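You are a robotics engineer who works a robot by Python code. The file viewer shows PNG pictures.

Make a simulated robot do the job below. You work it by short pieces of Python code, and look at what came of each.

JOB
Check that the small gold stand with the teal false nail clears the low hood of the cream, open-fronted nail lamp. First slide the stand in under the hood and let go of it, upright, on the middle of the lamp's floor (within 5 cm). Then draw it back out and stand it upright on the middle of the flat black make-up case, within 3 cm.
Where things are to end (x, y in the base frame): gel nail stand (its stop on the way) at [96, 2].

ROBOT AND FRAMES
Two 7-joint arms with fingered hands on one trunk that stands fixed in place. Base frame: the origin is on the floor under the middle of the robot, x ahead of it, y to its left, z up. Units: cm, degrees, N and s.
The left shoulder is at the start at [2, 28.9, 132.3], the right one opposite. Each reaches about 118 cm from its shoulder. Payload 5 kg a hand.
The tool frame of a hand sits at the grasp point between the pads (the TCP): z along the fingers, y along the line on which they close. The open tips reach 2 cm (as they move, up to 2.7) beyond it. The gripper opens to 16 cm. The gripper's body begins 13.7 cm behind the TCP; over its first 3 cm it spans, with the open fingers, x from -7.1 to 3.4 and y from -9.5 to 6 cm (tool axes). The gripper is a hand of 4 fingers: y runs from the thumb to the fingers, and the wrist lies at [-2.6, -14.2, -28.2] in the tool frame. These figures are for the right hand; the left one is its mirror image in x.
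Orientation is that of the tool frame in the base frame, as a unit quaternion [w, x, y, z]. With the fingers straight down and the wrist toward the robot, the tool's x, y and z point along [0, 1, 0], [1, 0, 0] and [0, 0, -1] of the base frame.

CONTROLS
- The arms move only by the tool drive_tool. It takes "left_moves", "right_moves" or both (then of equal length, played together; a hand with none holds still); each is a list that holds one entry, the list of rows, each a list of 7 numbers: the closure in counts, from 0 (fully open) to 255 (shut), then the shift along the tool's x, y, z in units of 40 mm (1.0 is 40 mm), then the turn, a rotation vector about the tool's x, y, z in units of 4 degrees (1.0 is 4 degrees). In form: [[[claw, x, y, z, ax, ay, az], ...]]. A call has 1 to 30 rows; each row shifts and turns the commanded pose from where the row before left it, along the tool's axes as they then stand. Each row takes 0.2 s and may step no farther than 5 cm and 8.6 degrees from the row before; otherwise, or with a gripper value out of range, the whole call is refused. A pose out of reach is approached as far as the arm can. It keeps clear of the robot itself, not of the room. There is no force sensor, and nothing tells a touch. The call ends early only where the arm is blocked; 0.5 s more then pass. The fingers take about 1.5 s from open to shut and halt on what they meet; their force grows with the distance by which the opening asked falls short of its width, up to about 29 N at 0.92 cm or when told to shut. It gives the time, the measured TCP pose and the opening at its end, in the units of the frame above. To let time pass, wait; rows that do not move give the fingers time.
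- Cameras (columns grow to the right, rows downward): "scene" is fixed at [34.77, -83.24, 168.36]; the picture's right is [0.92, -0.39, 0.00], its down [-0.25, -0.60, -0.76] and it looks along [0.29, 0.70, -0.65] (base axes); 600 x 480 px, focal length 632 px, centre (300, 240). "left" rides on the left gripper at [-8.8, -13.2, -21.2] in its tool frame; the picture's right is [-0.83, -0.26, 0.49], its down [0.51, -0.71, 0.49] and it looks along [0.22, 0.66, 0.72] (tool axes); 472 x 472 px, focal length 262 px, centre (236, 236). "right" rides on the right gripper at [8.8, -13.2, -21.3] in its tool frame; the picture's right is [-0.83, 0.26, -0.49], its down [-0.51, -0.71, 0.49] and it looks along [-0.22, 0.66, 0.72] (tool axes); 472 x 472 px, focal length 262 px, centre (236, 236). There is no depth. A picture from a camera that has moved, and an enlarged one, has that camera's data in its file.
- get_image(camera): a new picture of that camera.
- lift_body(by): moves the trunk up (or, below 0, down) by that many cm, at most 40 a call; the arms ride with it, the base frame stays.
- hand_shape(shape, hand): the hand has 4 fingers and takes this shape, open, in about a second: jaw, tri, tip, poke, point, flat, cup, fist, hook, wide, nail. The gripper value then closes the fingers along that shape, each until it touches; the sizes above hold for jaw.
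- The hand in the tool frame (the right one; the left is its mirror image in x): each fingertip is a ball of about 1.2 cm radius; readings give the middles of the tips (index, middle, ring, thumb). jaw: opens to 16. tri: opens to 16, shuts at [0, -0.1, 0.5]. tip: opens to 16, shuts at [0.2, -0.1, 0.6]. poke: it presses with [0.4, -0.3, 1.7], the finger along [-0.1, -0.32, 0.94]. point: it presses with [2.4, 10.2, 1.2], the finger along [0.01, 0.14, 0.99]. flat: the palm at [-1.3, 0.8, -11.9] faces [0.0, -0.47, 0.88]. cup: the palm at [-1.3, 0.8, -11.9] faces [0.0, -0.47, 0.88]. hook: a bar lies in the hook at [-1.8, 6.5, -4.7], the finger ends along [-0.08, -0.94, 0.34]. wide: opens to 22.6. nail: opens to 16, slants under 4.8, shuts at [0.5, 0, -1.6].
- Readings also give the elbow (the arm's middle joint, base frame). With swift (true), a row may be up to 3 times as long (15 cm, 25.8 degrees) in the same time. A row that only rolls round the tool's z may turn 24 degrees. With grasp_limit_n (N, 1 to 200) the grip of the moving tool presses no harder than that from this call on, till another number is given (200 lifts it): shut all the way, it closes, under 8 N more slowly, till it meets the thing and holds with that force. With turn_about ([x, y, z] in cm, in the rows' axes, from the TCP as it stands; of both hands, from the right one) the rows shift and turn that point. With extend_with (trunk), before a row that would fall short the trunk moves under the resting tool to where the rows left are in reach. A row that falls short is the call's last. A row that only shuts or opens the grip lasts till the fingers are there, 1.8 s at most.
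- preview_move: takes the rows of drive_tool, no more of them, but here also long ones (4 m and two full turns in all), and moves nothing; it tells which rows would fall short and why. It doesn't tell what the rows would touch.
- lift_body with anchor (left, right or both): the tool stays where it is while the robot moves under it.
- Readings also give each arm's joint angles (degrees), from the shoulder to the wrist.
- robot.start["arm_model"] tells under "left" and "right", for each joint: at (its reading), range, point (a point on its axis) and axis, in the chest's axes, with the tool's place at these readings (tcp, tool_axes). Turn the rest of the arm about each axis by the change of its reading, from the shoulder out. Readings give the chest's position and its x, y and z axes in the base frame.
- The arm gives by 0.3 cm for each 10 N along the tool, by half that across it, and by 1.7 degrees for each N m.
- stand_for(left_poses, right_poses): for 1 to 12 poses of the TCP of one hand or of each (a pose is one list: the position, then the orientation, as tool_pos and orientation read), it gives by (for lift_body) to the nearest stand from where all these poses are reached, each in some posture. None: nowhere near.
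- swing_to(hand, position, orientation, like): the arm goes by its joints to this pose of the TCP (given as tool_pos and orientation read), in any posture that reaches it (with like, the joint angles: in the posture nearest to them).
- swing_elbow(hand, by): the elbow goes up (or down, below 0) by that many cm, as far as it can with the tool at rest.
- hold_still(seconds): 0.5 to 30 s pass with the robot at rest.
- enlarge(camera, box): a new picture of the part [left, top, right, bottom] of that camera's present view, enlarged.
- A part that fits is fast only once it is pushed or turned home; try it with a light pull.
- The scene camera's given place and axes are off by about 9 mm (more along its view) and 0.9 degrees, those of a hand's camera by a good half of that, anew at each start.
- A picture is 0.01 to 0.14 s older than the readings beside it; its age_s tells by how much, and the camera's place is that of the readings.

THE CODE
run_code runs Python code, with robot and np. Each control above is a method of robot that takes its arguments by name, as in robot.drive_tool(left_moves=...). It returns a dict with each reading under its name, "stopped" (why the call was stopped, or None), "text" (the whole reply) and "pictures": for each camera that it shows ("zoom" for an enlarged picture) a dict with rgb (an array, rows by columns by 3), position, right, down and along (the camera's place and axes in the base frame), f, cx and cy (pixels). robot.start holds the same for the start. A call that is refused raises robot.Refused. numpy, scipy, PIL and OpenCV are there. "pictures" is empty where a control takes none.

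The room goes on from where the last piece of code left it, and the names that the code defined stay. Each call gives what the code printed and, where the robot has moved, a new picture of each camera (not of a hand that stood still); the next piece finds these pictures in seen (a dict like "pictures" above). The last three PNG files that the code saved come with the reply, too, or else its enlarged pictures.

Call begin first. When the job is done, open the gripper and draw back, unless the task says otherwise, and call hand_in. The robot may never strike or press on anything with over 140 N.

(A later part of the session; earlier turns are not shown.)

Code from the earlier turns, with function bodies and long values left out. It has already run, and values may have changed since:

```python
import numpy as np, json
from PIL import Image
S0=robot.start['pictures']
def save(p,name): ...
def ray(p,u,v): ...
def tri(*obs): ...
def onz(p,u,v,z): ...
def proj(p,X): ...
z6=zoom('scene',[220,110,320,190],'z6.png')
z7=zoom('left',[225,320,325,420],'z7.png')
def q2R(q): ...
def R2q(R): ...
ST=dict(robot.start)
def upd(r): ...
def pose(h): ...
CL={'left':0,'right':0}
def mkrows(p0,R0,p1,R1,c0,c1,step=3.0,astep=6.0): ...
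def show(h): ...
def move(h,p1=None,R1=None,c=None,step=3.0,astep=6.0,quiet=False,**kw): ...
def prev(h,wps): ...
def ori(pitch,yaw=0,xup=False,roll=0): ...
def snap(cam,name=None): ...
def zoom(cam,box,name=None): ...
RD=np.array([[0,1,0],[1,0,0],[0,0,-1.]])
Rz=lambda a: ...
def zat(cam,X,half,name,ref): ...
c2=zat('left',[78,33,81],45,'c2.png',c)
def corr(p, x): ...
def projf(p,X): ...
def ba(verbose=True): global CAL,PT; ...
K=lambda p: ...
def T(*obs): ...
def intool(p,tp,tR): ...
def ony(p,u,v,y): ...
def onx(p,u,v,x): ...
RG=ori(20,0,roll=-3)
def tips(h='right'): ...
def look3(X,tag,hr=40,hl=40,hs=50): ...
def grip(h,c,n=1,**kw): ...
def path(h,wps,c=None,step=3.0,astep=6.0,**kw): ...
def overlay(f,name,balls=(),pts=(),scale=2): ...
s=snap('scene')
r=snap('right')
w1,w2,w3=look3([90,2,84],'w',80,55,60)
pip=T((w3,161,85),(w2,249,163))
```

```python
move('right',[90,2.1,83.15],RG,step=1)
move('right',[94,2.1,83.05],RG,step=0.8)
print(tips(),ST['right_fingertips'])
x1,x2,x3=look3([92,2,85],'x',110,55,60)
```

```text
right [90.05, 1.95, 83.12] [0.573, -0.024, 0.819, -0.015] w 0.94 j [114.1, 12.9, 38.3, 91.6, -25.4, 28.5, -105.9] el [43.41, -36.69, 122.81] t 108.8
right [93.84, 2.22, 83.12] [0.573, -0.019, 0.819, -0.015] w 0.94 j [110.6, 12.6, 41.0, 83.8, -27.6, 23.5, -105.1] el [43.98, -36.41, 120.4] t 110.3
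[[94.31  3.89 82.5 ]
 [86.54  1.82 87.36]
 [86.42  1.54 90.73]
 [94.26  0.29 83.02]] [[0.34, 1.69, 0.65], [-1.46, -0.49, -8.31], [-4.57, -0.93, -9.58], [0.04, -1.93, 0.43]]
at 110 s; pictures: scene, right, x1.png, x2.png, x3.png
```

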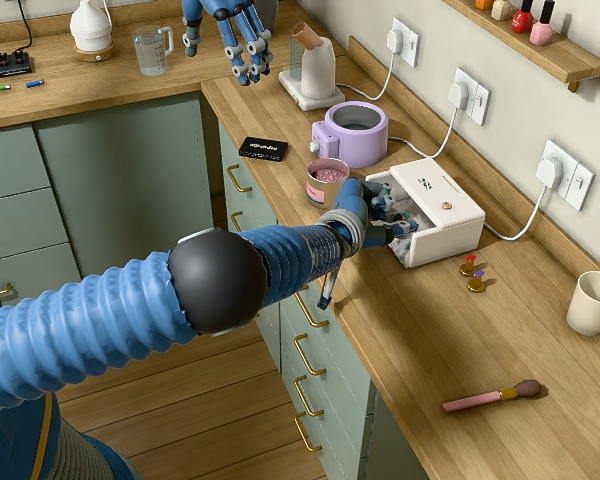

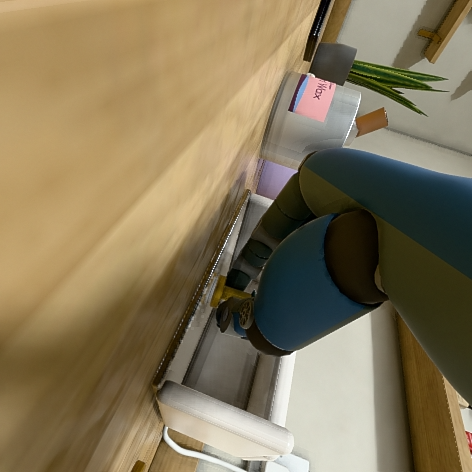

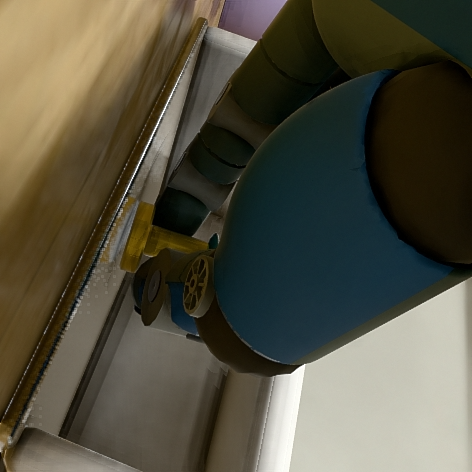

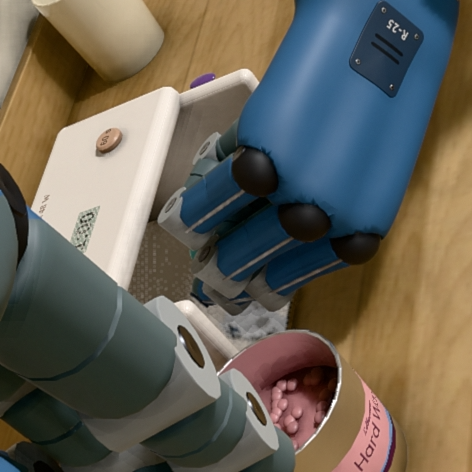

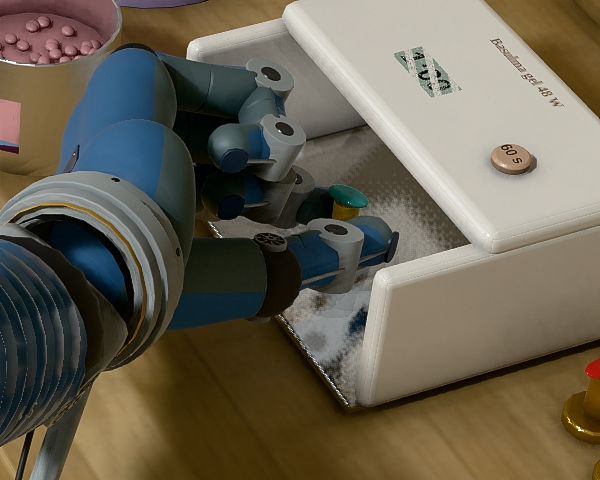

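```python
move('right',[96.3,2.1,83.05],RG,step=0.5)
move('right',[96.3,2.1,82.75],RG,step=0.15)
print(tips(),ST['right_fingertips'])
y1,y2,y3=look3([95,2,84],'y',50,40,50)
```

```text
right [96.52, 2.01, 83.01] [0.574, -0.018, 0.819, -0.015] w 0.94 j [108.1, 12.4, 43.1, 78.4, -31.1, 19.9, -103.3] el [45.05, -36.17, 118.59] t 111.6
right [96.36, 2.05, 83.08] [0.575, -0.024, 0.817, -0.015] w 0.94 j [107.9, 12.7, 43.4, 78.3, -32.1, 19.4, -103.2] el [44.84, -36.75, 118.46] t 112.4
[[96.82  3.72 82.45]
 [89.04  1.62 87.28]
 [88.9   1.35 90.66]
 [96.79  0.12 83.  ]] [[0.34, 1.69, 0.65], [-1.46, -0.49, -8.31], [-4.57, -0.93, -9.58], [0.04, -1.93, 0.43]]
at 112 s; pictures: scene, right, y1.png, y2.png, y3.png
```

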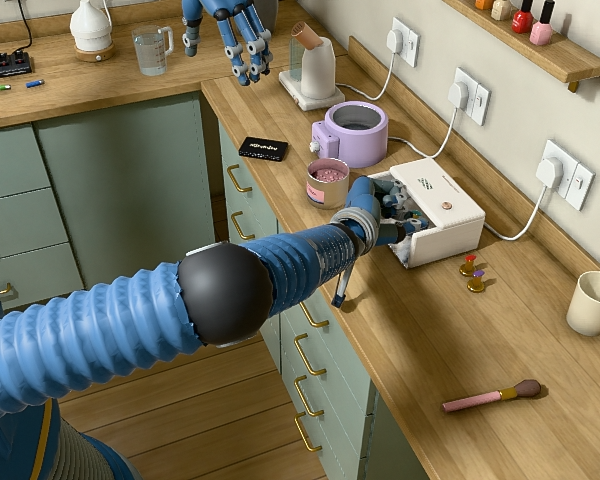

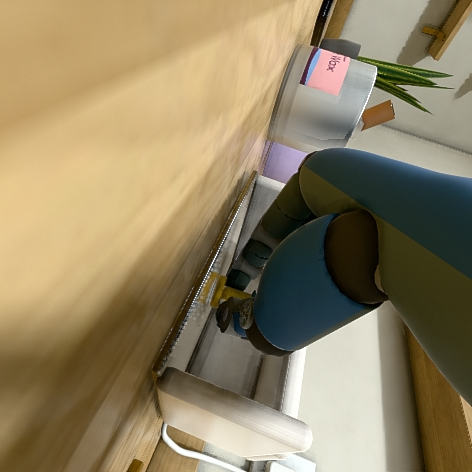

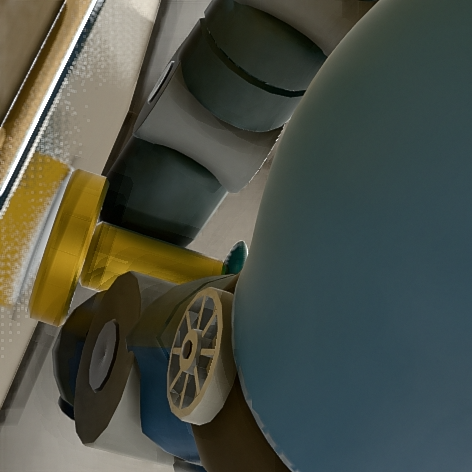

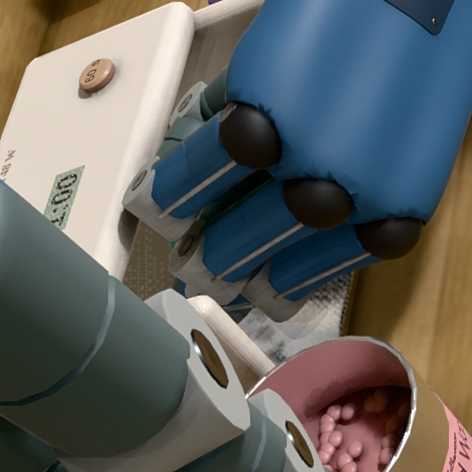

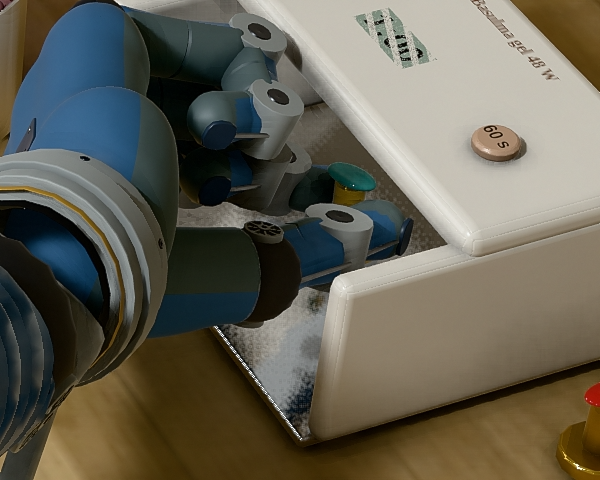

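```python
tp,tR=pose('right');cp=tp+tR@[8.8,-13.2,-21.3];print(cp)
s=snap('scene');l=snap('left')
ca=zat('scene',cp,50,'ca.png',s);cb=zat('left',cp,40,'cb.png',l)
print('nail',onz(K(y3),352,176,84.7),'PIP',T((y3,259,31),(y2,140,179)))
```

```text
[ 73.63623051 -11.69215964  82.68840262]
nail [96.52  2.2  84.7 ] PIP (array([92.94,  5.44, 91.23]), [0.0, 0.0])
at 112 s; pictures: ca.png, cb.png
```

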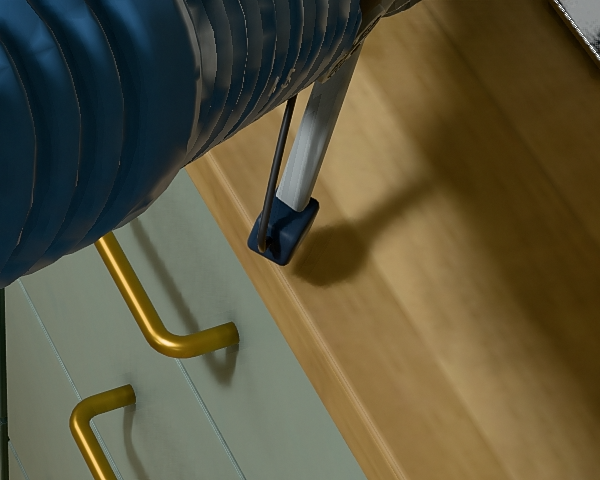

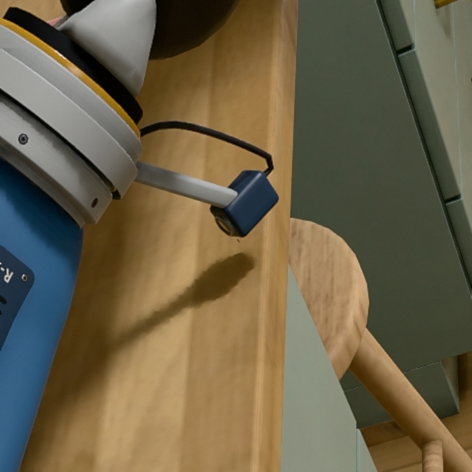

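```python
tp,tR=pose('right')
move('right',tp+[0,0,-0.15],tR,step=0.15)
P_LAMP,R_LAMP=pose('right')
CL['right']=241
grip('right',220,n=6)
grip('right',203,n=3)
print(tips(),ST['right_fingertips'])
aa1,aa2,aa3=look3([95,2,84],'aa',50,40,50)
```

```text
right [96.35, 2.04, 83.05] [0.575, -0.023, 0.817, -0.015] w 0.94 j [107.8, 12.7, 43.4, 78.3, -32.1, 19.5, -103.2] el [44.84, -36.75, 118.46] t 112.9
right [96.2, 2.1, 82.57] [0.573, -0.025, 0.819, -0.016] w 2.22 j [107.7, 12.5, 43.2, 78.4, -32.0, 19.5, -103.2] el [44.95, -36.42, 118.36] t 115.2
right [96.21, 2.1, 82.56] [0.573, -0.025, 0.819, -0.015] w 3.34 j [107.7, 12.5, 43.2, 78.4, -32.0, 19.5, -103.2] el [44.95, -36.42, 118.36] t 116.4
[[96.67  4.87 82.  ]
 [89.76  1.58 86.53]
 [89.61  1.25 89.88]
 [96.67 -0.81 82.61]] [[0.21, 2.78, 0.64], [-1.49, -0.58, -7.42], [-4.56, -1.08, -8.71], [-0.03, -2.92, 0.4]]
at 116 s; pictures: scene, right, aa1.png, aa2.png, aa3.png
```

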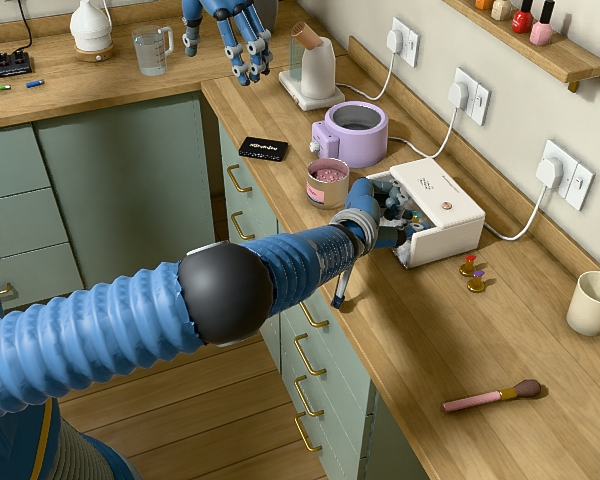

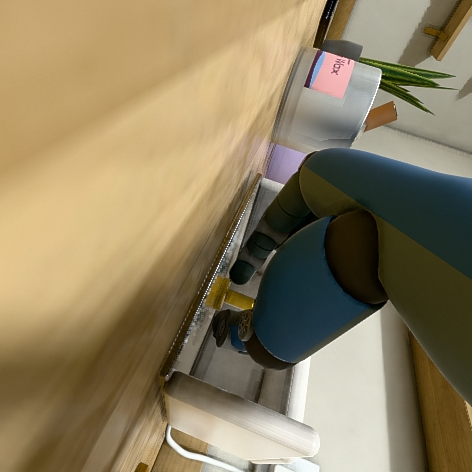

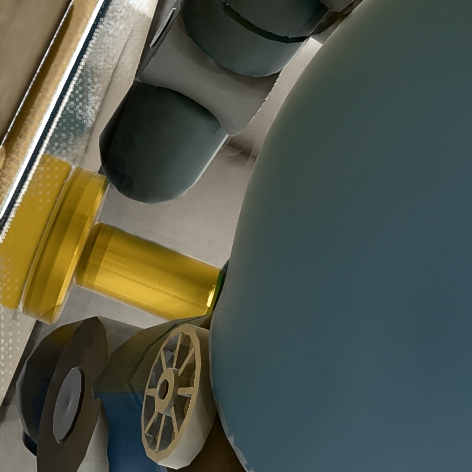

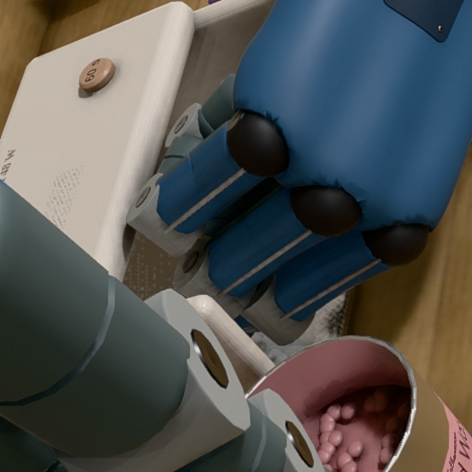

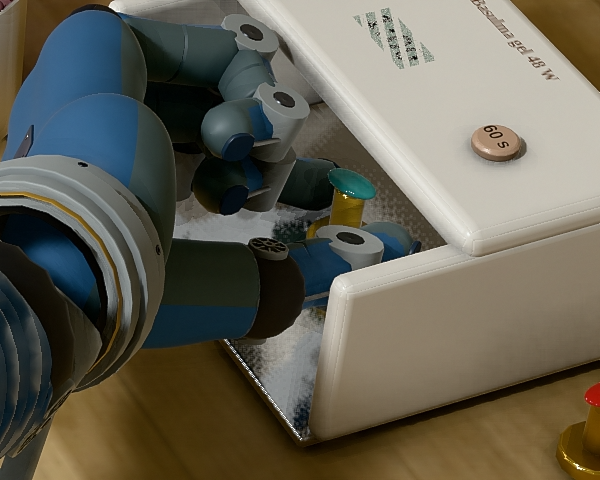

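```python
move('right',[96.1,2.1,83.0],RG,step=0.3)
move('right',[85,2.1,83.1],RG,step=1.2)
upd(robot.hold_still(seconds=3))
ab1,ab2,ab3=look3([96,2,83],'ab',45,40,50)
```

```text
right [96.14, 2.18, 83.05] [0.574, -0.019, 0.819, -0.016] w 3.36 j [108.4, 12.3, 42.7, 78.9, -30.9, 20.4, -103.2] el [44.72, -36.06, 118.62] t 117.2
right [84.73, 1.79, 82.94] [0.574, -0.022, 0.818, -0.016] w 3.37 j [117.2, 13.4, 36.6, 100.9, -21.2, 35.1, -109.1] el [42.63, -37.38, 125.25] t 119.8
at 123 s; pictures: scene, right, ab1.png, ab2.png, ab3.png
```

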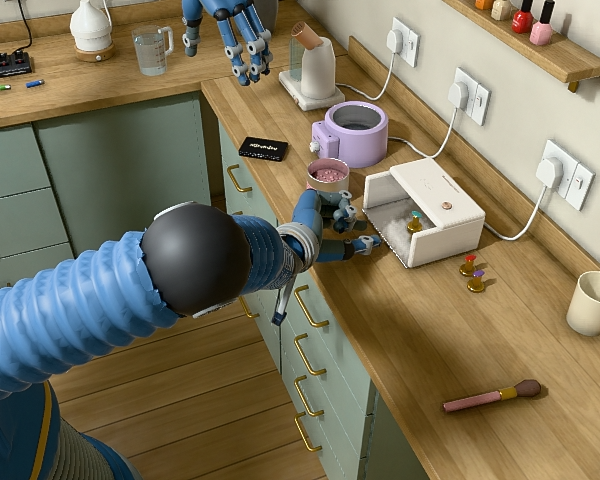

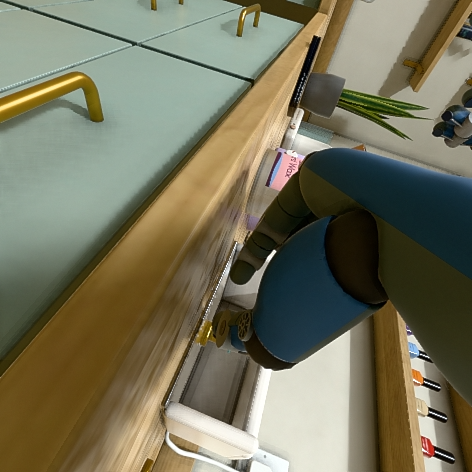

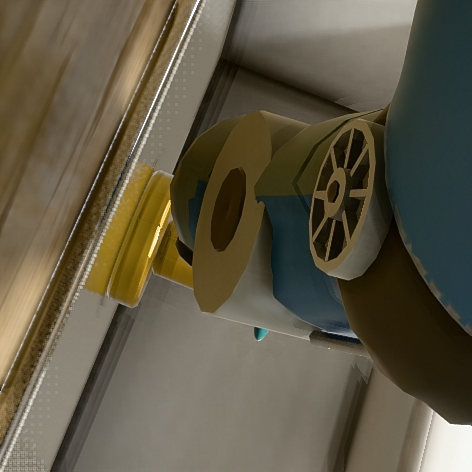

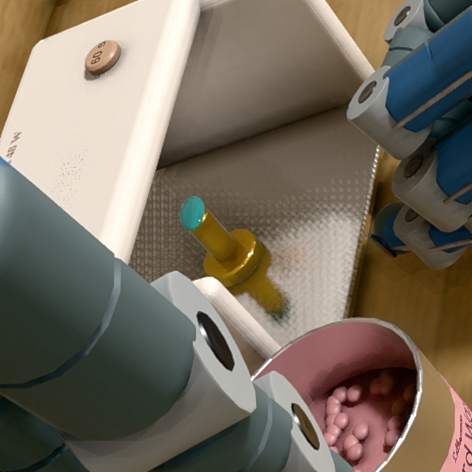

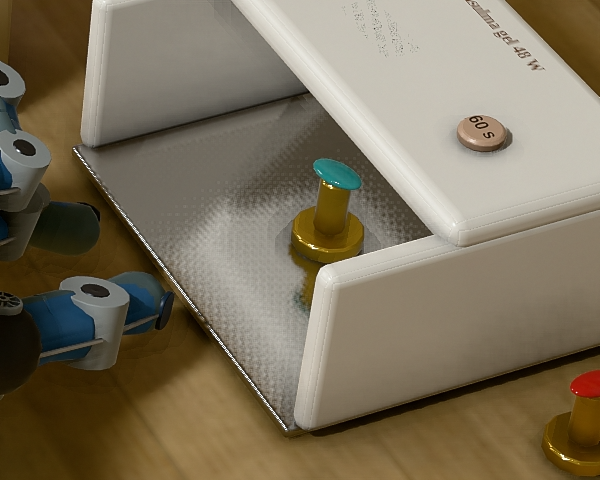

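```python
nl=T((ab2,193,213),(ab3,338,174));bs=T((ab2,232,255),(ab3,327,229));print(nl,bs)
print('button now',T((ab2,102,56),(ab3,482,131)),PT['button'])
sx,sy=(nl[0][:2]+bs[0][:2])/2
zt=82.45+(nl[0][2]-84.13)
print(sx,sy,zt)
move('right',[92,sy+0.1,zt+0.1],RG,step=1.2)
move('right',[sx-0.05,sy+0.1,zt+0.05],RG,step=0.6)
print(tips(),ST['right_fingertips'])
ac1,ac2,ac3=look3([95,2,84],'ac',50,40,50)
```

```text
(array([96.19,  1.65, 84.77]), [0.02, 0.02]) (array([96.12,  1.72, 81.62]), [0.04, 0.04])
button now (array([98.68, -4.16, 90.71]), [0.01, 0.01]) [98.72300673 -4.03375379 90.67157093]
96.155 1.685 83.09
right [92.39, 1.94, 83.21] [0.574, -0.022, 0.819, -0.016] w 3.37 j [112.1, 13.2, 40.2, 87.4, -26.3, 25.3, -106.4] el [43.76, -36.86, 121.68] t 125.0
right [96.05, 1.81, 83.21] [0.574, -0.024, 0.818, -0.012] w 3.37 j [108.0, 13.5, 43.8, 79.4, -32.3, 19.6, -103.5] el [44.84, -37.02, 118.41] t 126.9
[[96.45  4.75 82.69]
 [89.69  1.24 87.28]
 [89.44  0.9  90.51]
 [96.51 -1.1  83.24]] [[0.2, 2.95, 0.58], [-1.63, -0.6, -7.37], [-4.56, -1.08, -8.71], [-0.03, -2.92, 0.4]]
at 127 s; pictures: scene, right, ac1.png, ac2.png, ac3.png
```

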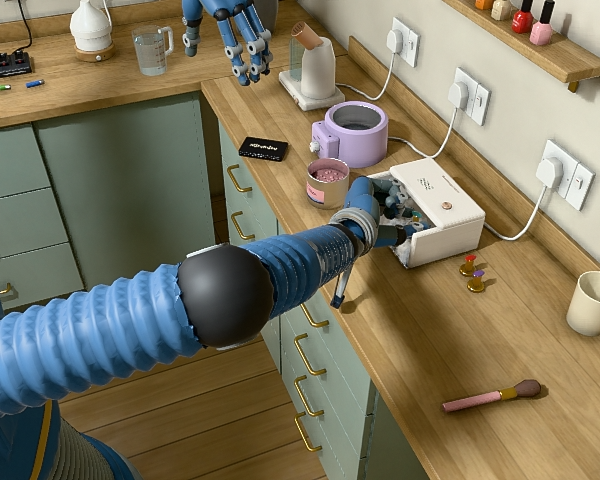

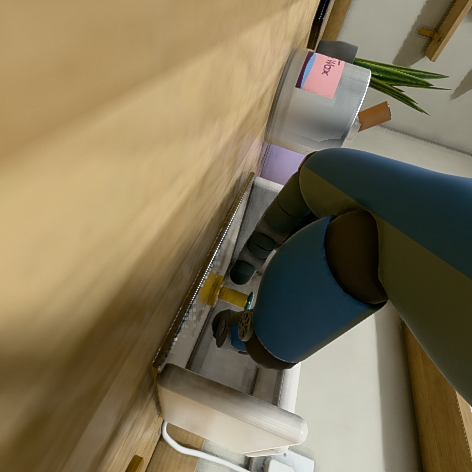

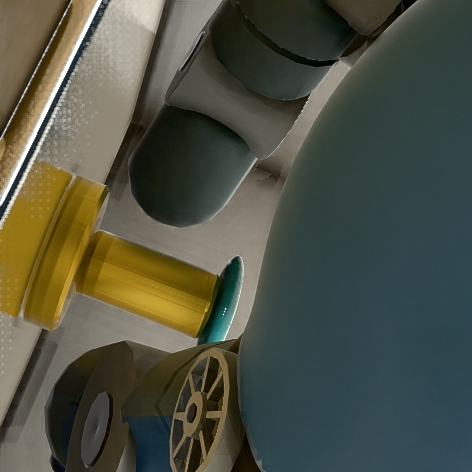

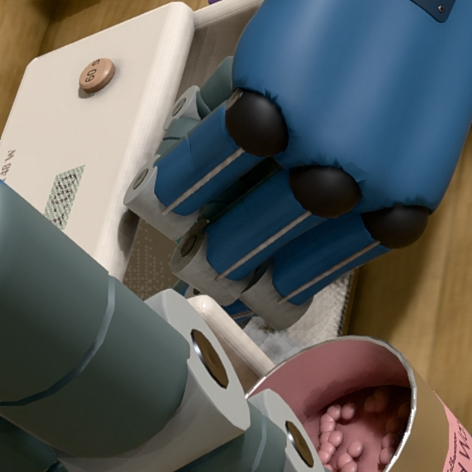

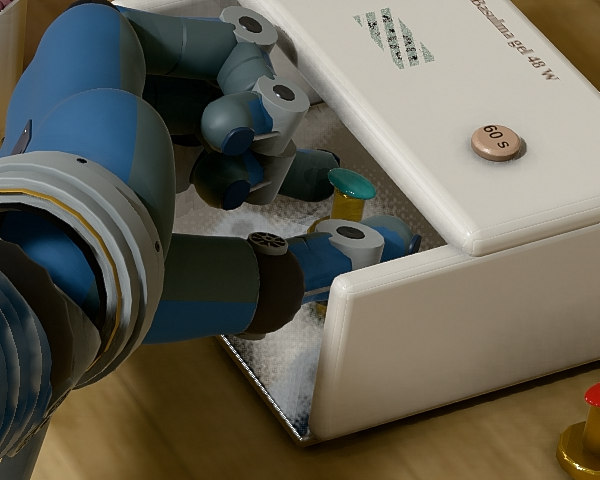

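```python
move('right',[96.2,1.75,83.05],RG,c=215,step=0.3)
grip('right',255,grasp_limit_n=3)
print(tips(),ST['right_fingertips'])
P_G2=pose('right')[0]
s=snap('scene');ad0=zat('scene',[95,2,84],50,'ad0.png',s)
if ST['right_width']>0.8:
    move('right',P_G2+[0,0,0.45],RG,step=0.25)
    move('right',[91,1.9,P_G2[2]+0.45],RG,step=0.8)
    print(tips(),ST['right_fingertips'])
s=snap('scene');r=snap('right')
ad3=zat('scene',[91,2,84],50,'ad3.png',s);ad1=zat('right',[91,2,83.5],45,'ad1.png',r)
```

```text
right [96.15, 1.79, 83.13] [0.574, -0.021, 0.819, -0.015] w 2.94 j [108.2, 12.9, 43.1, 79.1, -31.3, 20.1, -103.5] el [44.54, -36.59, 118.97] t 127.7
right [96.15, 1.81, 83.16] [0.574, -0.021, 0.819, -0.015] w 1.04 j [108.2, 12.9, 43.2, 79.1, -31.3, 20.1, -103.5] el [44.54, -36.59, 118.97] t 129.2
[[96.69  3.33 82.49]
 [89.26  1.36 87.34]
 [89.16  1.01 90.54]
 [96.45 -0.2  83.1 ]] [[0.37, 1.54, 0.74], [-1.55, -0.53, -7.9], [-4.5, -1.04, -9.09], [0.06, -2.01, 0.3]]
right [96.14, 1.92, 83.29] [0.574, -0.022, 0.819, -0.015] w 0.97 j [108.6, 12.9, 43.0, 79.3, -31.1, 19.9, -103.4] el [44.66, -36.46, 119.1] t 130.1
right [90.95, 1.91, 83.68] [0.574, -0.021, 0.818, -0.015] w 1.06 j [114.1, 12.9, 38.5, 90.1, -26.0, 27.4, -104.9] el [43.33, -36.62, 122.98] t 132.1
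[[ 9.146e+01  3.480e+00  8.302e+01]
 [ 8.359e+01  1.420e+00  8.796e+01]
 [ 8.347e+01  1.190e+00  9.123e+01]
 [ 9.135e+01 -7.000e-02  8.353e+01]] [[0.37, 1.59, 0.7], [-1.49, -0.57, -8.38], [-4.51, -0.96, -9.6], [0.11, -1.98, 0.43]]
at 132 s; pictures: scene, right, ad0.png, ad3.png, ad1.png
```

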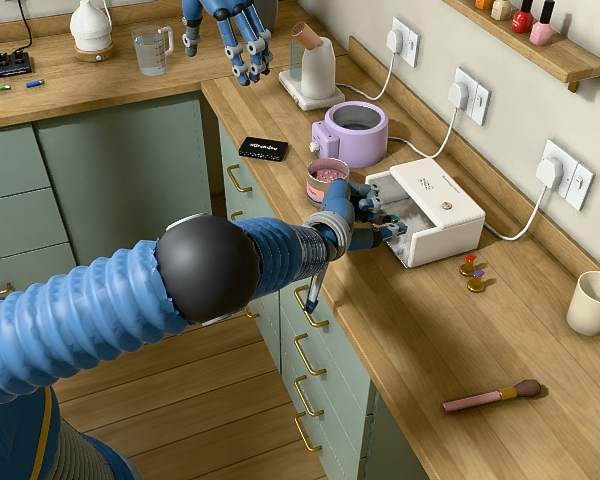

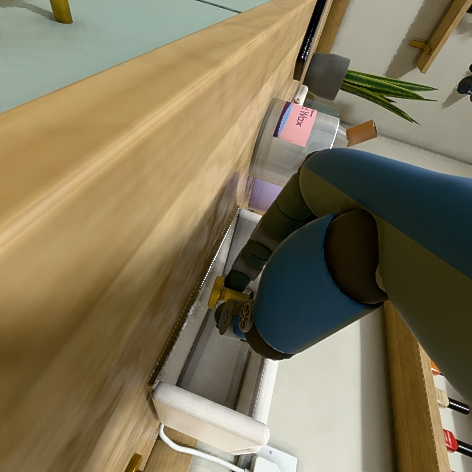

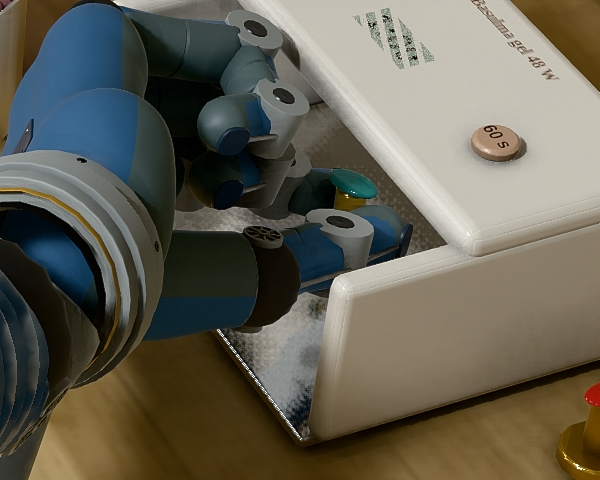

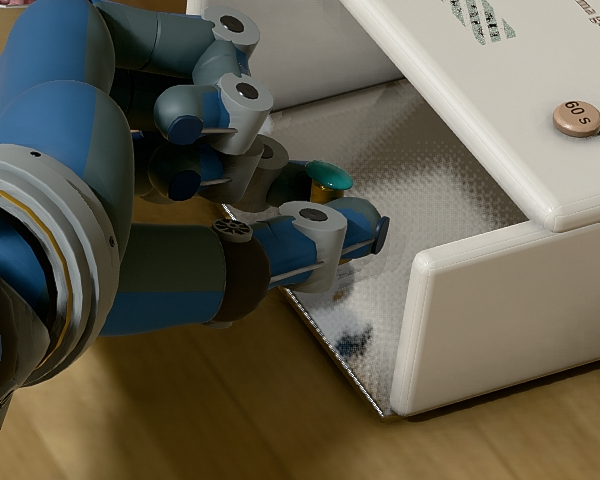

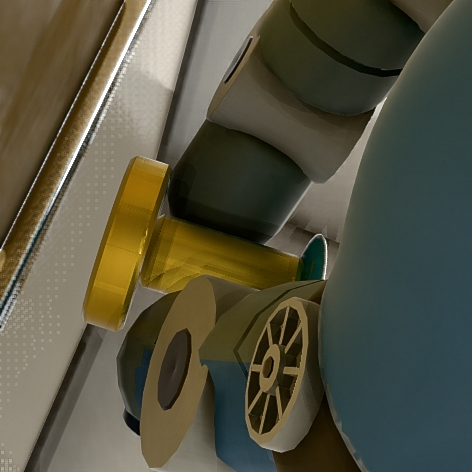

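```python
move('right',[86,1.9,83.6],RG,step=1.2)
move('right',[76,2,83.0],RG,step=1.5)
print(ST['right_fingertips'])
prev('left',[([66,57,111],Rz(-55)@RD)])
move('left',[66,57,111],Rz(-55)@RD,step=4)
show('right');print(ST['right_fingertips'])
prev('right',[([74.6,10,83.0],RG),([74.6,24,83.2],RG),([74.8,29,84.7],RG),([76.6,41.5,84.7],RG),([76.6,41.5,84],RG),([66,41.5,85],RG)])
s=snap('scene');l=snap('left');r=snap('right')
ae2=zat('left',[76.6,41.5,82],40,'ae2.png',l);ae3=zat('scene',[76,2,83],50,'ae3.png',s);ae1=zat('right',[76,2,83],45,'ae1.png',r)
```

```text
right [85.94, 1.86, 83.74] [0.571, -0.022, 0.821, -0.016] w 1.06 j [118.0, 13.0, 36.3, 99.2, -21.6, 33.0, -107.2] el [42.15, -36.87, 125.64] t 133.7
right [75.86, 2.11, 83.13] [0.575, -0.023, 0.818, -0.016] w 1.07 j [122.2, 12.7, 34.5, 115.4, -16.5, 46.0, -111.6] el [40.92, -37.0, 128.32] t 135.6
[[0.37, 1.59, 0.7], [-1.49, -0.57, -8.38], [-4.51, -0.96, -9.6], [0.11, -1.98, 0.43]]
every row is in reach
left fingertips at the last pose, as now bent (base frame): [[70.4, 48.9, 110.6], [72.9, 50.6, 110.5], [75.3, 52.2, 111.1], [60.7, 64.6, 110.7]]
left [65.98, 57.07, 111.11] [0.001, 0.955, 0.298, 0.001] w 15.98 j [155.0, 43.2, 10.3, 62.1, -8.9, -77.8, -70.4] el [19.02, 59.39, 135.83] t 137.7
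right [75.83, 2.12, 83.07] [0.574, -0.021, 0.818, -0.013] w 1.07 j [121.9, 13.0, 34.5, 115.4, -16.9, 46.3, -111.3] el [40.96, -37.18, 128.25] t 137.7
[[0.37, 1.59, 0.7], [-1.49, -0.57, -8.38], [-4.51, -0.96, -9.6], [0.11, -1.98, 0.43]]
every row is in reach
right fingertips at the last pose, as now bent (base frame): [[66.8, 43.0, 84.3], [59.0, 41.1, 89.2], [58.8, 40.7, 92.5], [66.7, 39.5, 84.8]]
at 138 s; pictures: scene, right, left, ae2.png, ae3.png, ae1.png
```

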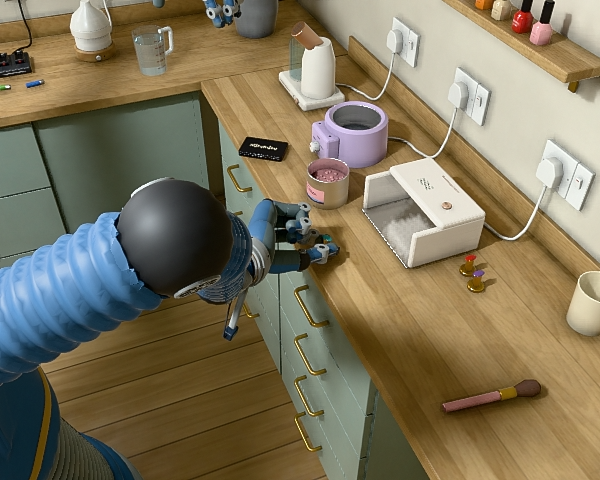

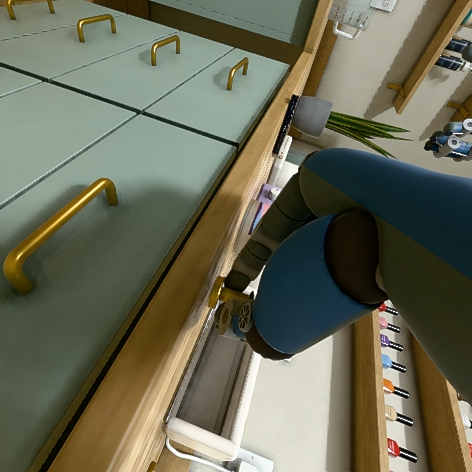

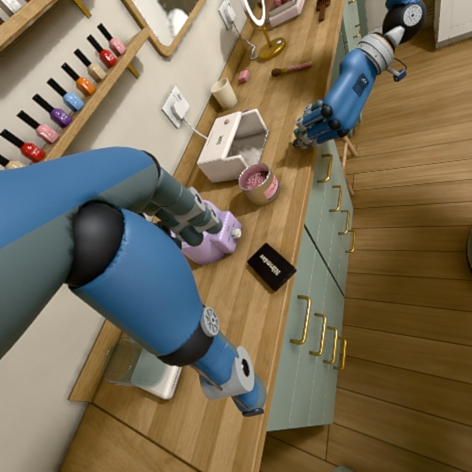

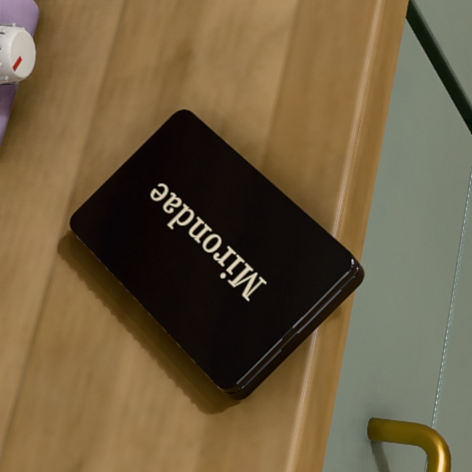

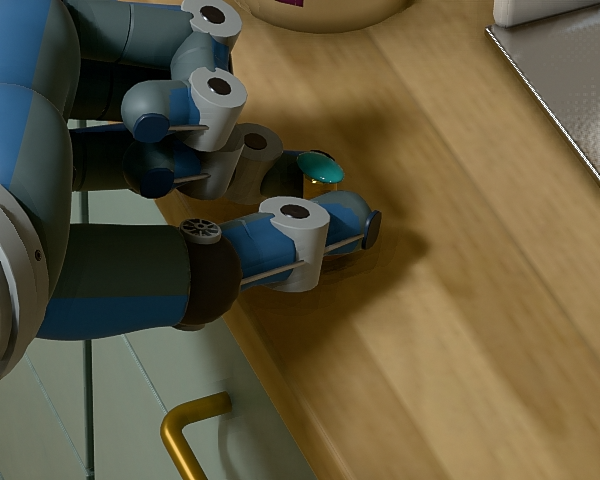

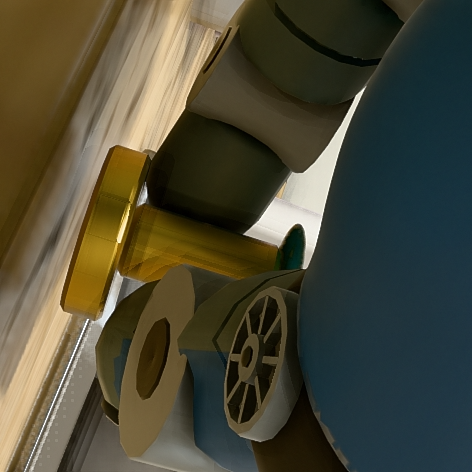

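```python
ce=T((z6,334,233),(z7,223,135),(c2,61,319),(ae2,160,193));print(ce)
zc=ce[0][2]
cs=np.array([onz(K(ae2),u,v,zc) for u,v in [(185,106),(362,262),(232,393),(66,222)]]);print(cs,cs.mean(0))
cs2=np.array([onz(K(z6),u,v,zc) for u,v in [(160,158),(414,195),(368,289),(107,248)]]);print(cs2.mean(0))
CC=(cs.mean(0)+cs2.mean(0))/2
ok=True
for P in ([74.6,8,83.1],[74.6,22,83.3],[74.8,28,84.9]):
    move('right',P,RG,step=1.5)
    if ST['right_width']<0.85: print('creep');ok=False;break
if ok:
    move('right',[CC[0],CC[1]+0.15,84.8],RG,step=1.5)
print(tips(),ST['right_fingertips'])
af1,af2,af3=look3([76.6,41.5,83.5],'af',45,40,50)
```

```text
(array([79.16, 39.49, 81.79]), [0.01, 0.05, 0.06, 0.08])
[[79.06 35.51 81.79]
 [70.33 41.99 81.79]
 [74.33 47.42 81.79]
 [83.25 40.97 81.79]] [76.7425 41.4725 81.79  ]
[76.7325 41.3625 81.79  ]
right [74.81, 7.92, 82.98] [0.574, -0.02, 0.819, -0.015] w 1.07 j [121.9, 5.8, 37.2, 113.7, -9.6, 48.6, -112.4] el [41.61, -31.4, 128.39] t 139.3
right [74.67, 21.92, 83.31] [0.574, -0.02, 0.818, -0.017] w 1.07 j [120.7, -9.9, 42.2, 100.9, 4.0, 46.9, -114.2] el [40.91, -18.95, 127.48] t 141.9
right [74.74, 28.2, 84.89] [0.573, -0.022, 0.819, -0.015] w 1.07 j [119.5, -13.9, 46.5, 94.0, 11.0, 43.9, -120.7] el [40.58, -15.68, 126.56] t 143.5
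right [76.6, 41.51, 84.77] [0.572, -0.023, 0.82, -0.017] w 1.07 j [106.7, -23.0, 56.4, 69.9, 22.7, 38.7, -143.9] el [40.89, -8.7, 116.94] t 146.1
[[77.1  43.08 84.1 ]
 [69.26 41.04 89.09]
 [69.16 40.82 92.36]
 [77.   39.53 84.63]] [[0.37, 1.59, 0.7], [-1.49, -0.57, -8.38], [-4.51, -0.96, -9.6], [0.11, -1.98, 0.43]]
at 146 s; pictures: scene, right, af1.png, af2.png, af3.png
```

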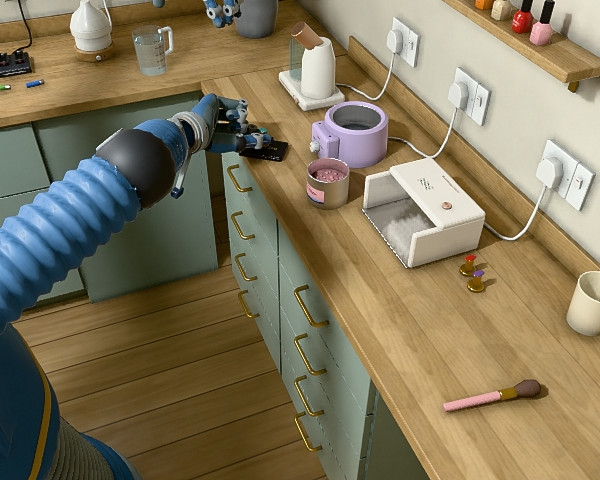

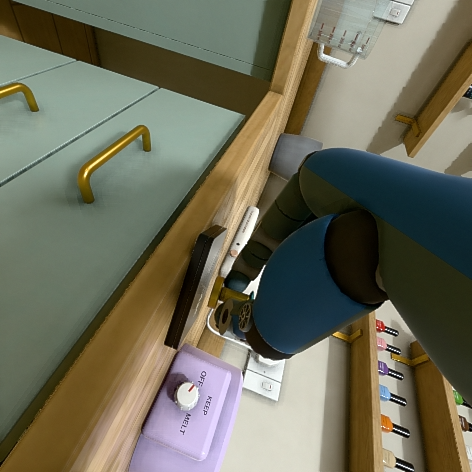

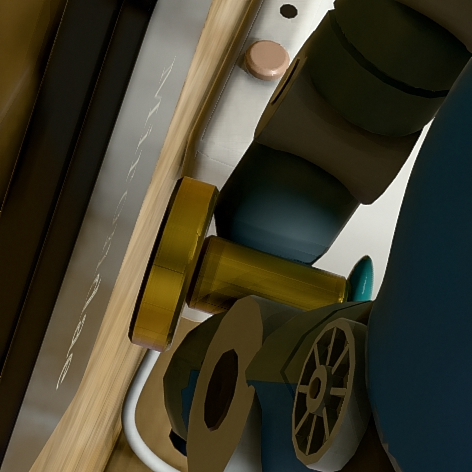

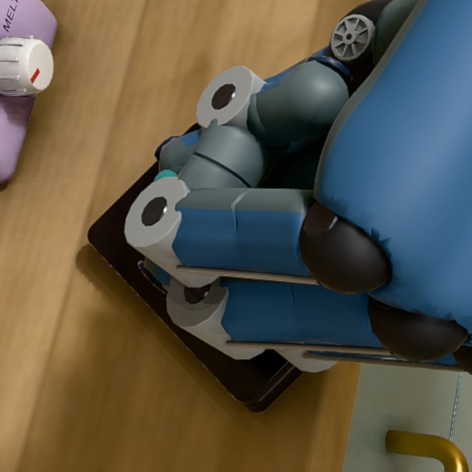

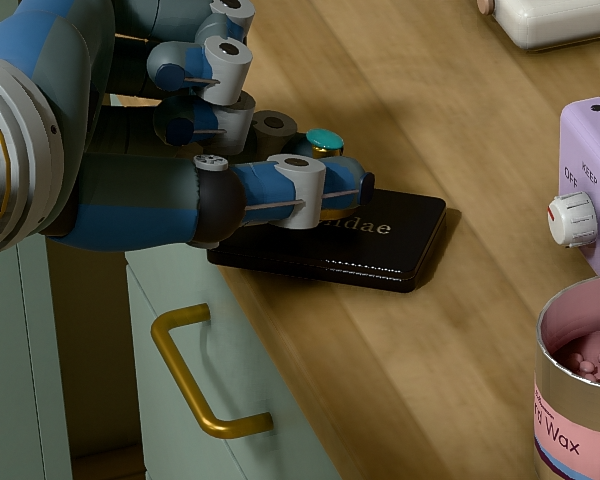

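```python
print('nail',onz(K(af3),324,138,86.4),'case centre',CC)
tp,tR=pose('right')
move('right',[tp[0],tp[1],84.08],RG,step=0.2)
upd(robot.hold_still(seconds=0.5));show('right')
r=snap('right');ag1=zat('right',[76.7,41.4,83],40,'ag1.png',r)
```

```text
nail [76.88 41.76 86.4 ] case centre [76.7375 41.4175 81.79  ]
right [76.7, 41.52, 84.16] [0.573, -0.023, 0.819, -0.012] w 1.07 j [105.8, -22.7, 56.3, 69.9, 20.9, 38.9, -142.8] el [40.8, -8.86, 116.72] t 147.3
right [76.7, 41.51, 84.15] [0.573, -0.023, 0.819, -0.012] w 1.07 j [105.8, -22.7, 56.3, 69.9, 20.9, 38.9, -142.8] el [40.8, -8.86, 116.72] t 147.8
at 148 s; pictures: scene, right, ag1.png
```

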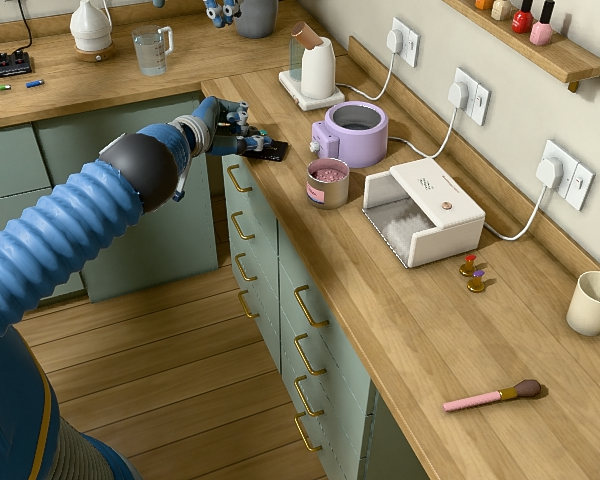

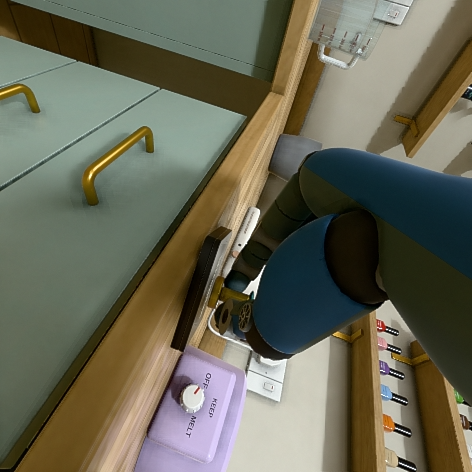

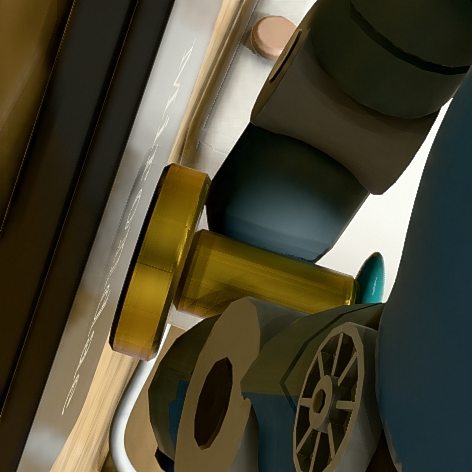

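```python
tp,tR=pose('right')
move('right',tp+[0,0,-0.22],tR,step=0.12)
CL['right']=241
grip('right',220,n=6)
grip('right',185,n=4)
print(tips())
ah1,ah2,ah3=look3([76.6,41.5,83.5],'ah',45,40,50)
```

```text
right [76.62, 41.51, 83.94] [0.573, -0.023, 0.819, -0.012] w 1.07 j [105.6, -22.9, 56.2, 69.7, 20.8, 38.9, -142.7] el [41.01, -8.87, 116.57] t 148.4
right [76.73, 41.49, 83.88] [0.573, -0.023, 0.819, -0.012] w 2.13 j [105.5, -22.9, 56.1, 69.6, 20.6, 38.9, -142.6] el [40.79, -8.88, 116.09] t 150.2
right [76.73, 41.49, 83.88] [0.573, -0.023, 0.819, -0.012] w 4.2 j [105.5, -22.9, 56.1, 69.7, 20.6, 38.9, -142.6] el [40.79, -8.88, 116.09] t 152.2
[[77.3  44.86 83.36]
 [70.37 41.03 87.78]
 [70.1  40.59 91.22]
 [77.36 37.94 83.84]]
at 152 s; pictures: scene, right, ah1.png, ah2.png, ah3.png
```

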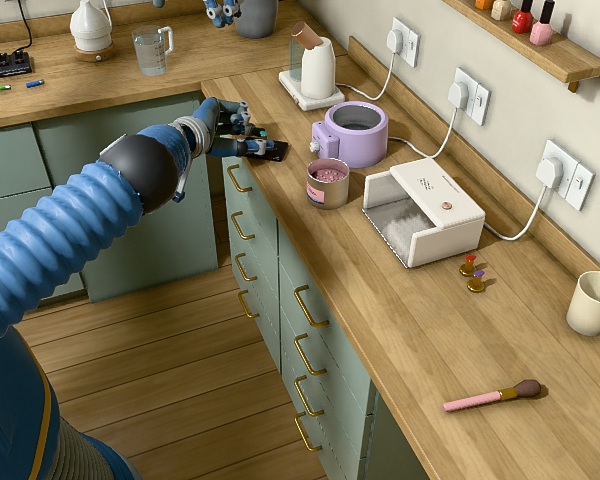

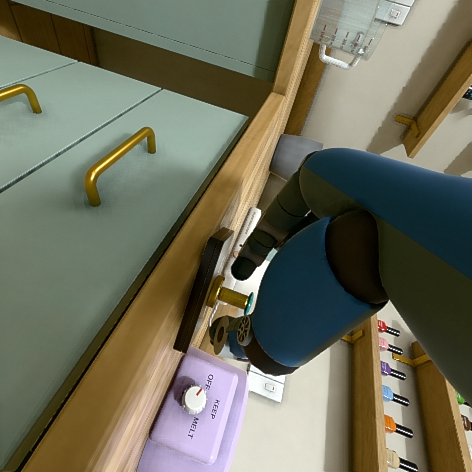

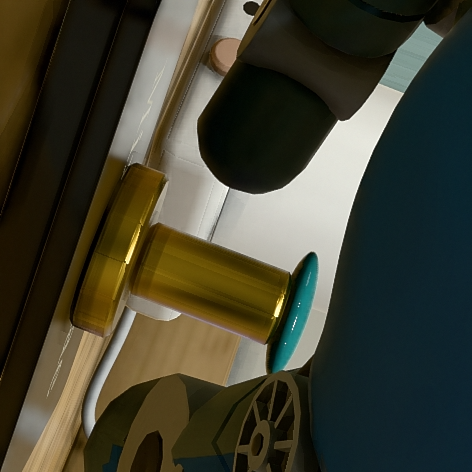

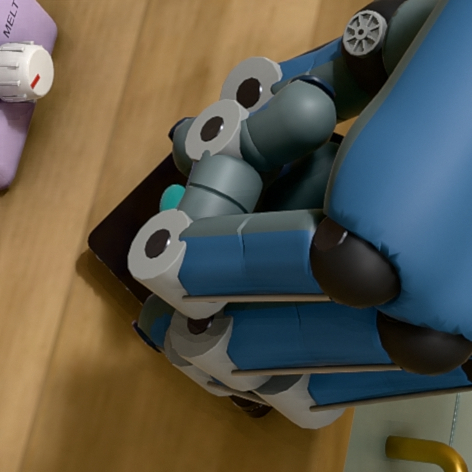

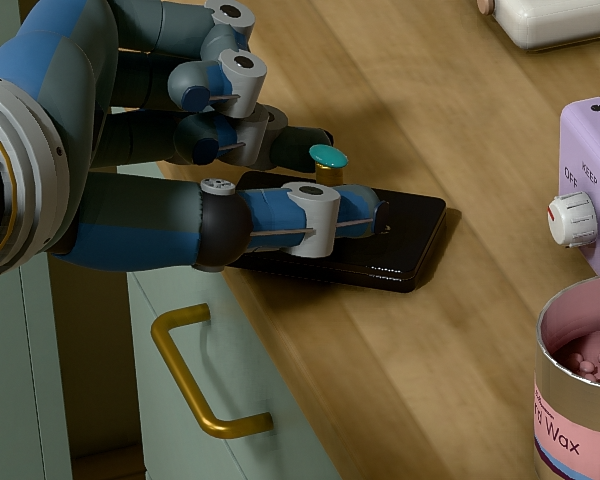

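```python
tp,tR=pose('right')
prev('right',[(tp+[-9,0,0.8],tR),([62,25,92],RG),([60,-10,98],RG)])
move('right',tp+[-9,0,0.8],tR,step=1.2)
move('right',[62,25,92],RG,step=3)
move('right',[58,-5,98],RG,c=0,step=4)
upd(robot.hold_still(seconds=2))
s=snap('scene');l=snap('left')
ai2=zat('left',[76.6,41.5,83],40,'ai2.png',l);ai3=zat('scene',[76.6,41.5,83],50,'ai3.png',s)
ai4=zat('left',[96,2,86],50,'ai4.png',l)
```

```text
right hand would fall short: row 3 (row 3: joint 4 at its end (1 is at the shoulder); short by 2.3 cm and 0.0 degrees; the last pose is in reach with the trunk moved by -5.0 cm; with extend_with the robot looks for a place from which the rows are in reach)
right fingertips at the last pose, as now bent (base frame): [[60.3, -6.6, 97.3], [53.4, -10.4, 101.7], [53.1, -10.9, 105.1], [60.3, -13.6, 97.8]]
right [67.76, 41.34, 84.61] [0.573, -0.023, 0.819, -0.012] w 4.26 j [106.5, -21.2, 62.3, 83.2, 20.4, 51.7, -144.2] el [41.17, -9.63, 117.53] t 154.4
right [61.83, 25.26, 92.08] [0.573, -0.021, 0.819, -0.014] w 4.25 j [117.9, -2.1, 65.4, 115.1, 20.6, 61.2, -141.0] el [42.4, -23.81, 127.05] t 156.6
right [58.39, -2.23, 97.57] [0.573, -0.021, 0.819, -0.014] w 15.42 j [130.4, 36.1, 55.0, 144.7, 12.6, 52.3, -145.0] el [32.07, -52.89, 130.47] t 159.0
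at 164 s; pictures: scene, right, ai2.png, ai3.png, ai4.png
```

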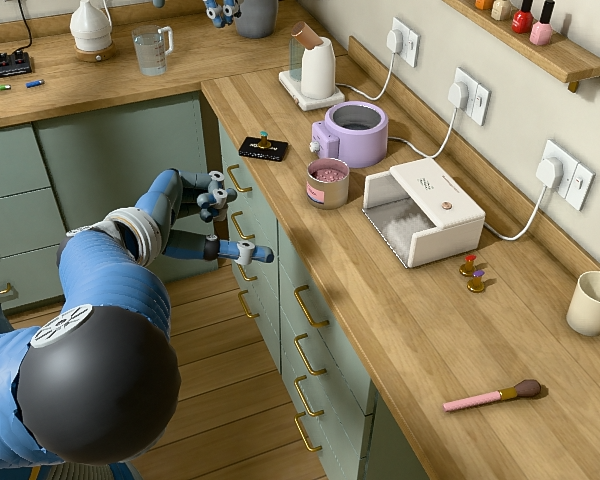

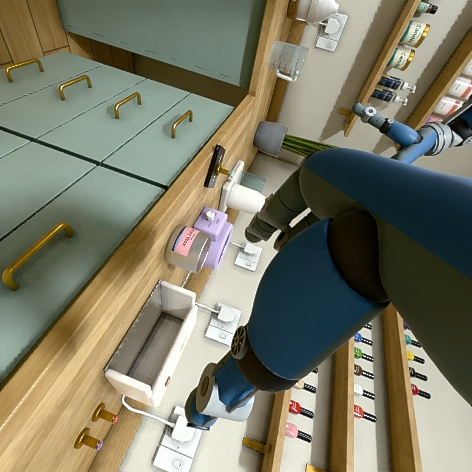

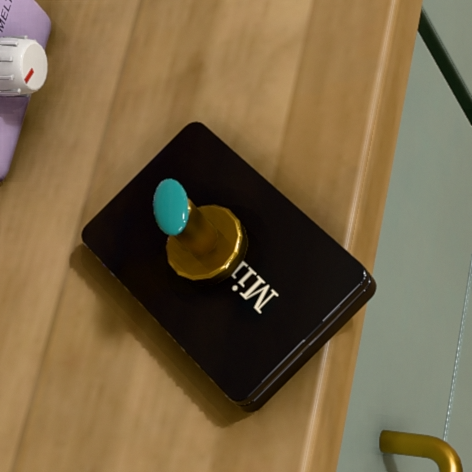

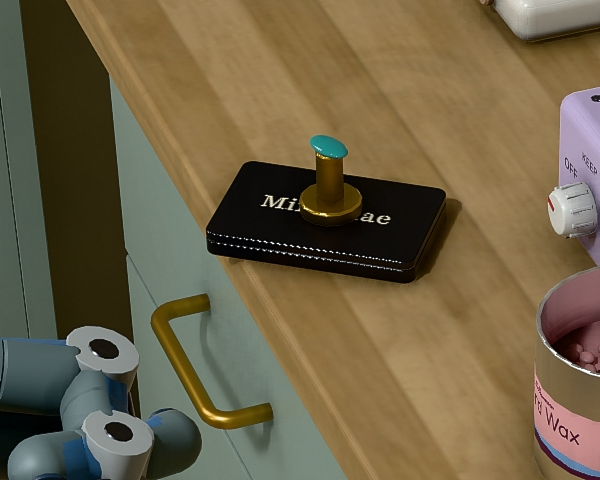

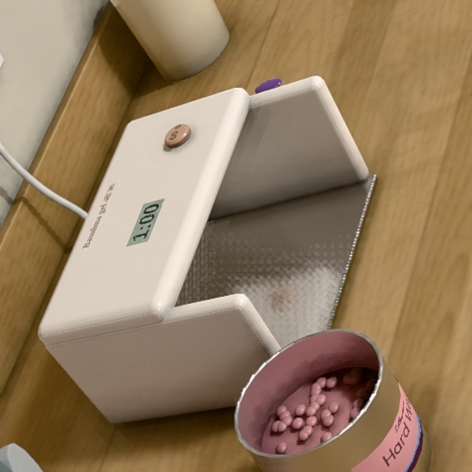

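```python
nl=T((ai2,171,207),(ai3,329,146));bs=T((ai2,205,241),(ai3,331,200));print('nail',nl,'base',bs)
cs=np.array([onz(K(ai3),u,v,81.8) for u,v in [(246,160),(449,189),(412,269),(204,231)]]);print('case centre',cs.mean(0),'was',CC)
print('offset',np.linalg.norm(bs[0][:2]-cs.mean(0)[:2]).round(2))
now=snap('scene')['rgb'].astype(float);was=S0['scene']['rgb'].astype(float)
d=np.abs(now-was).max(2)
Image.fromarray(np.hstack([was,np.repeat(np.clip(d*3,0,255)[...,None],3,2)]).astype(np.uint8)).save('diff.png')
```

```text
nail (array([77.01, 41.35, 85.62]), [0.05, 0.05]) base (array([76.99, 41.29, 82.46]), [0.06, 0.06])
case centre [76.72 41.29 81.8 ] was [76.7375 41.4175 81.79  ]
offset 0.27
at 166 s; pictures: diff.png
```

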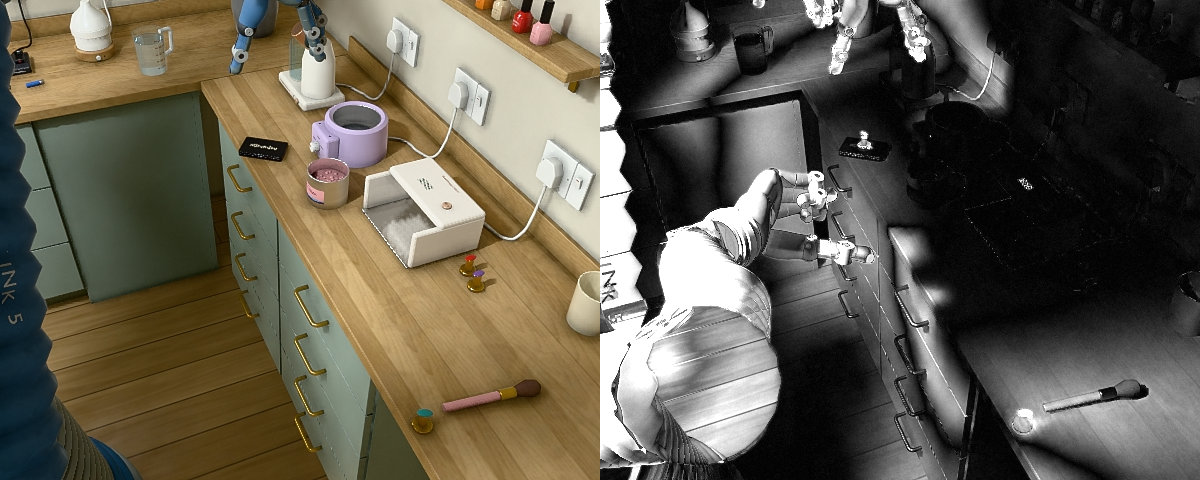

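Request:
hand_in()

```text
Handed in.
```

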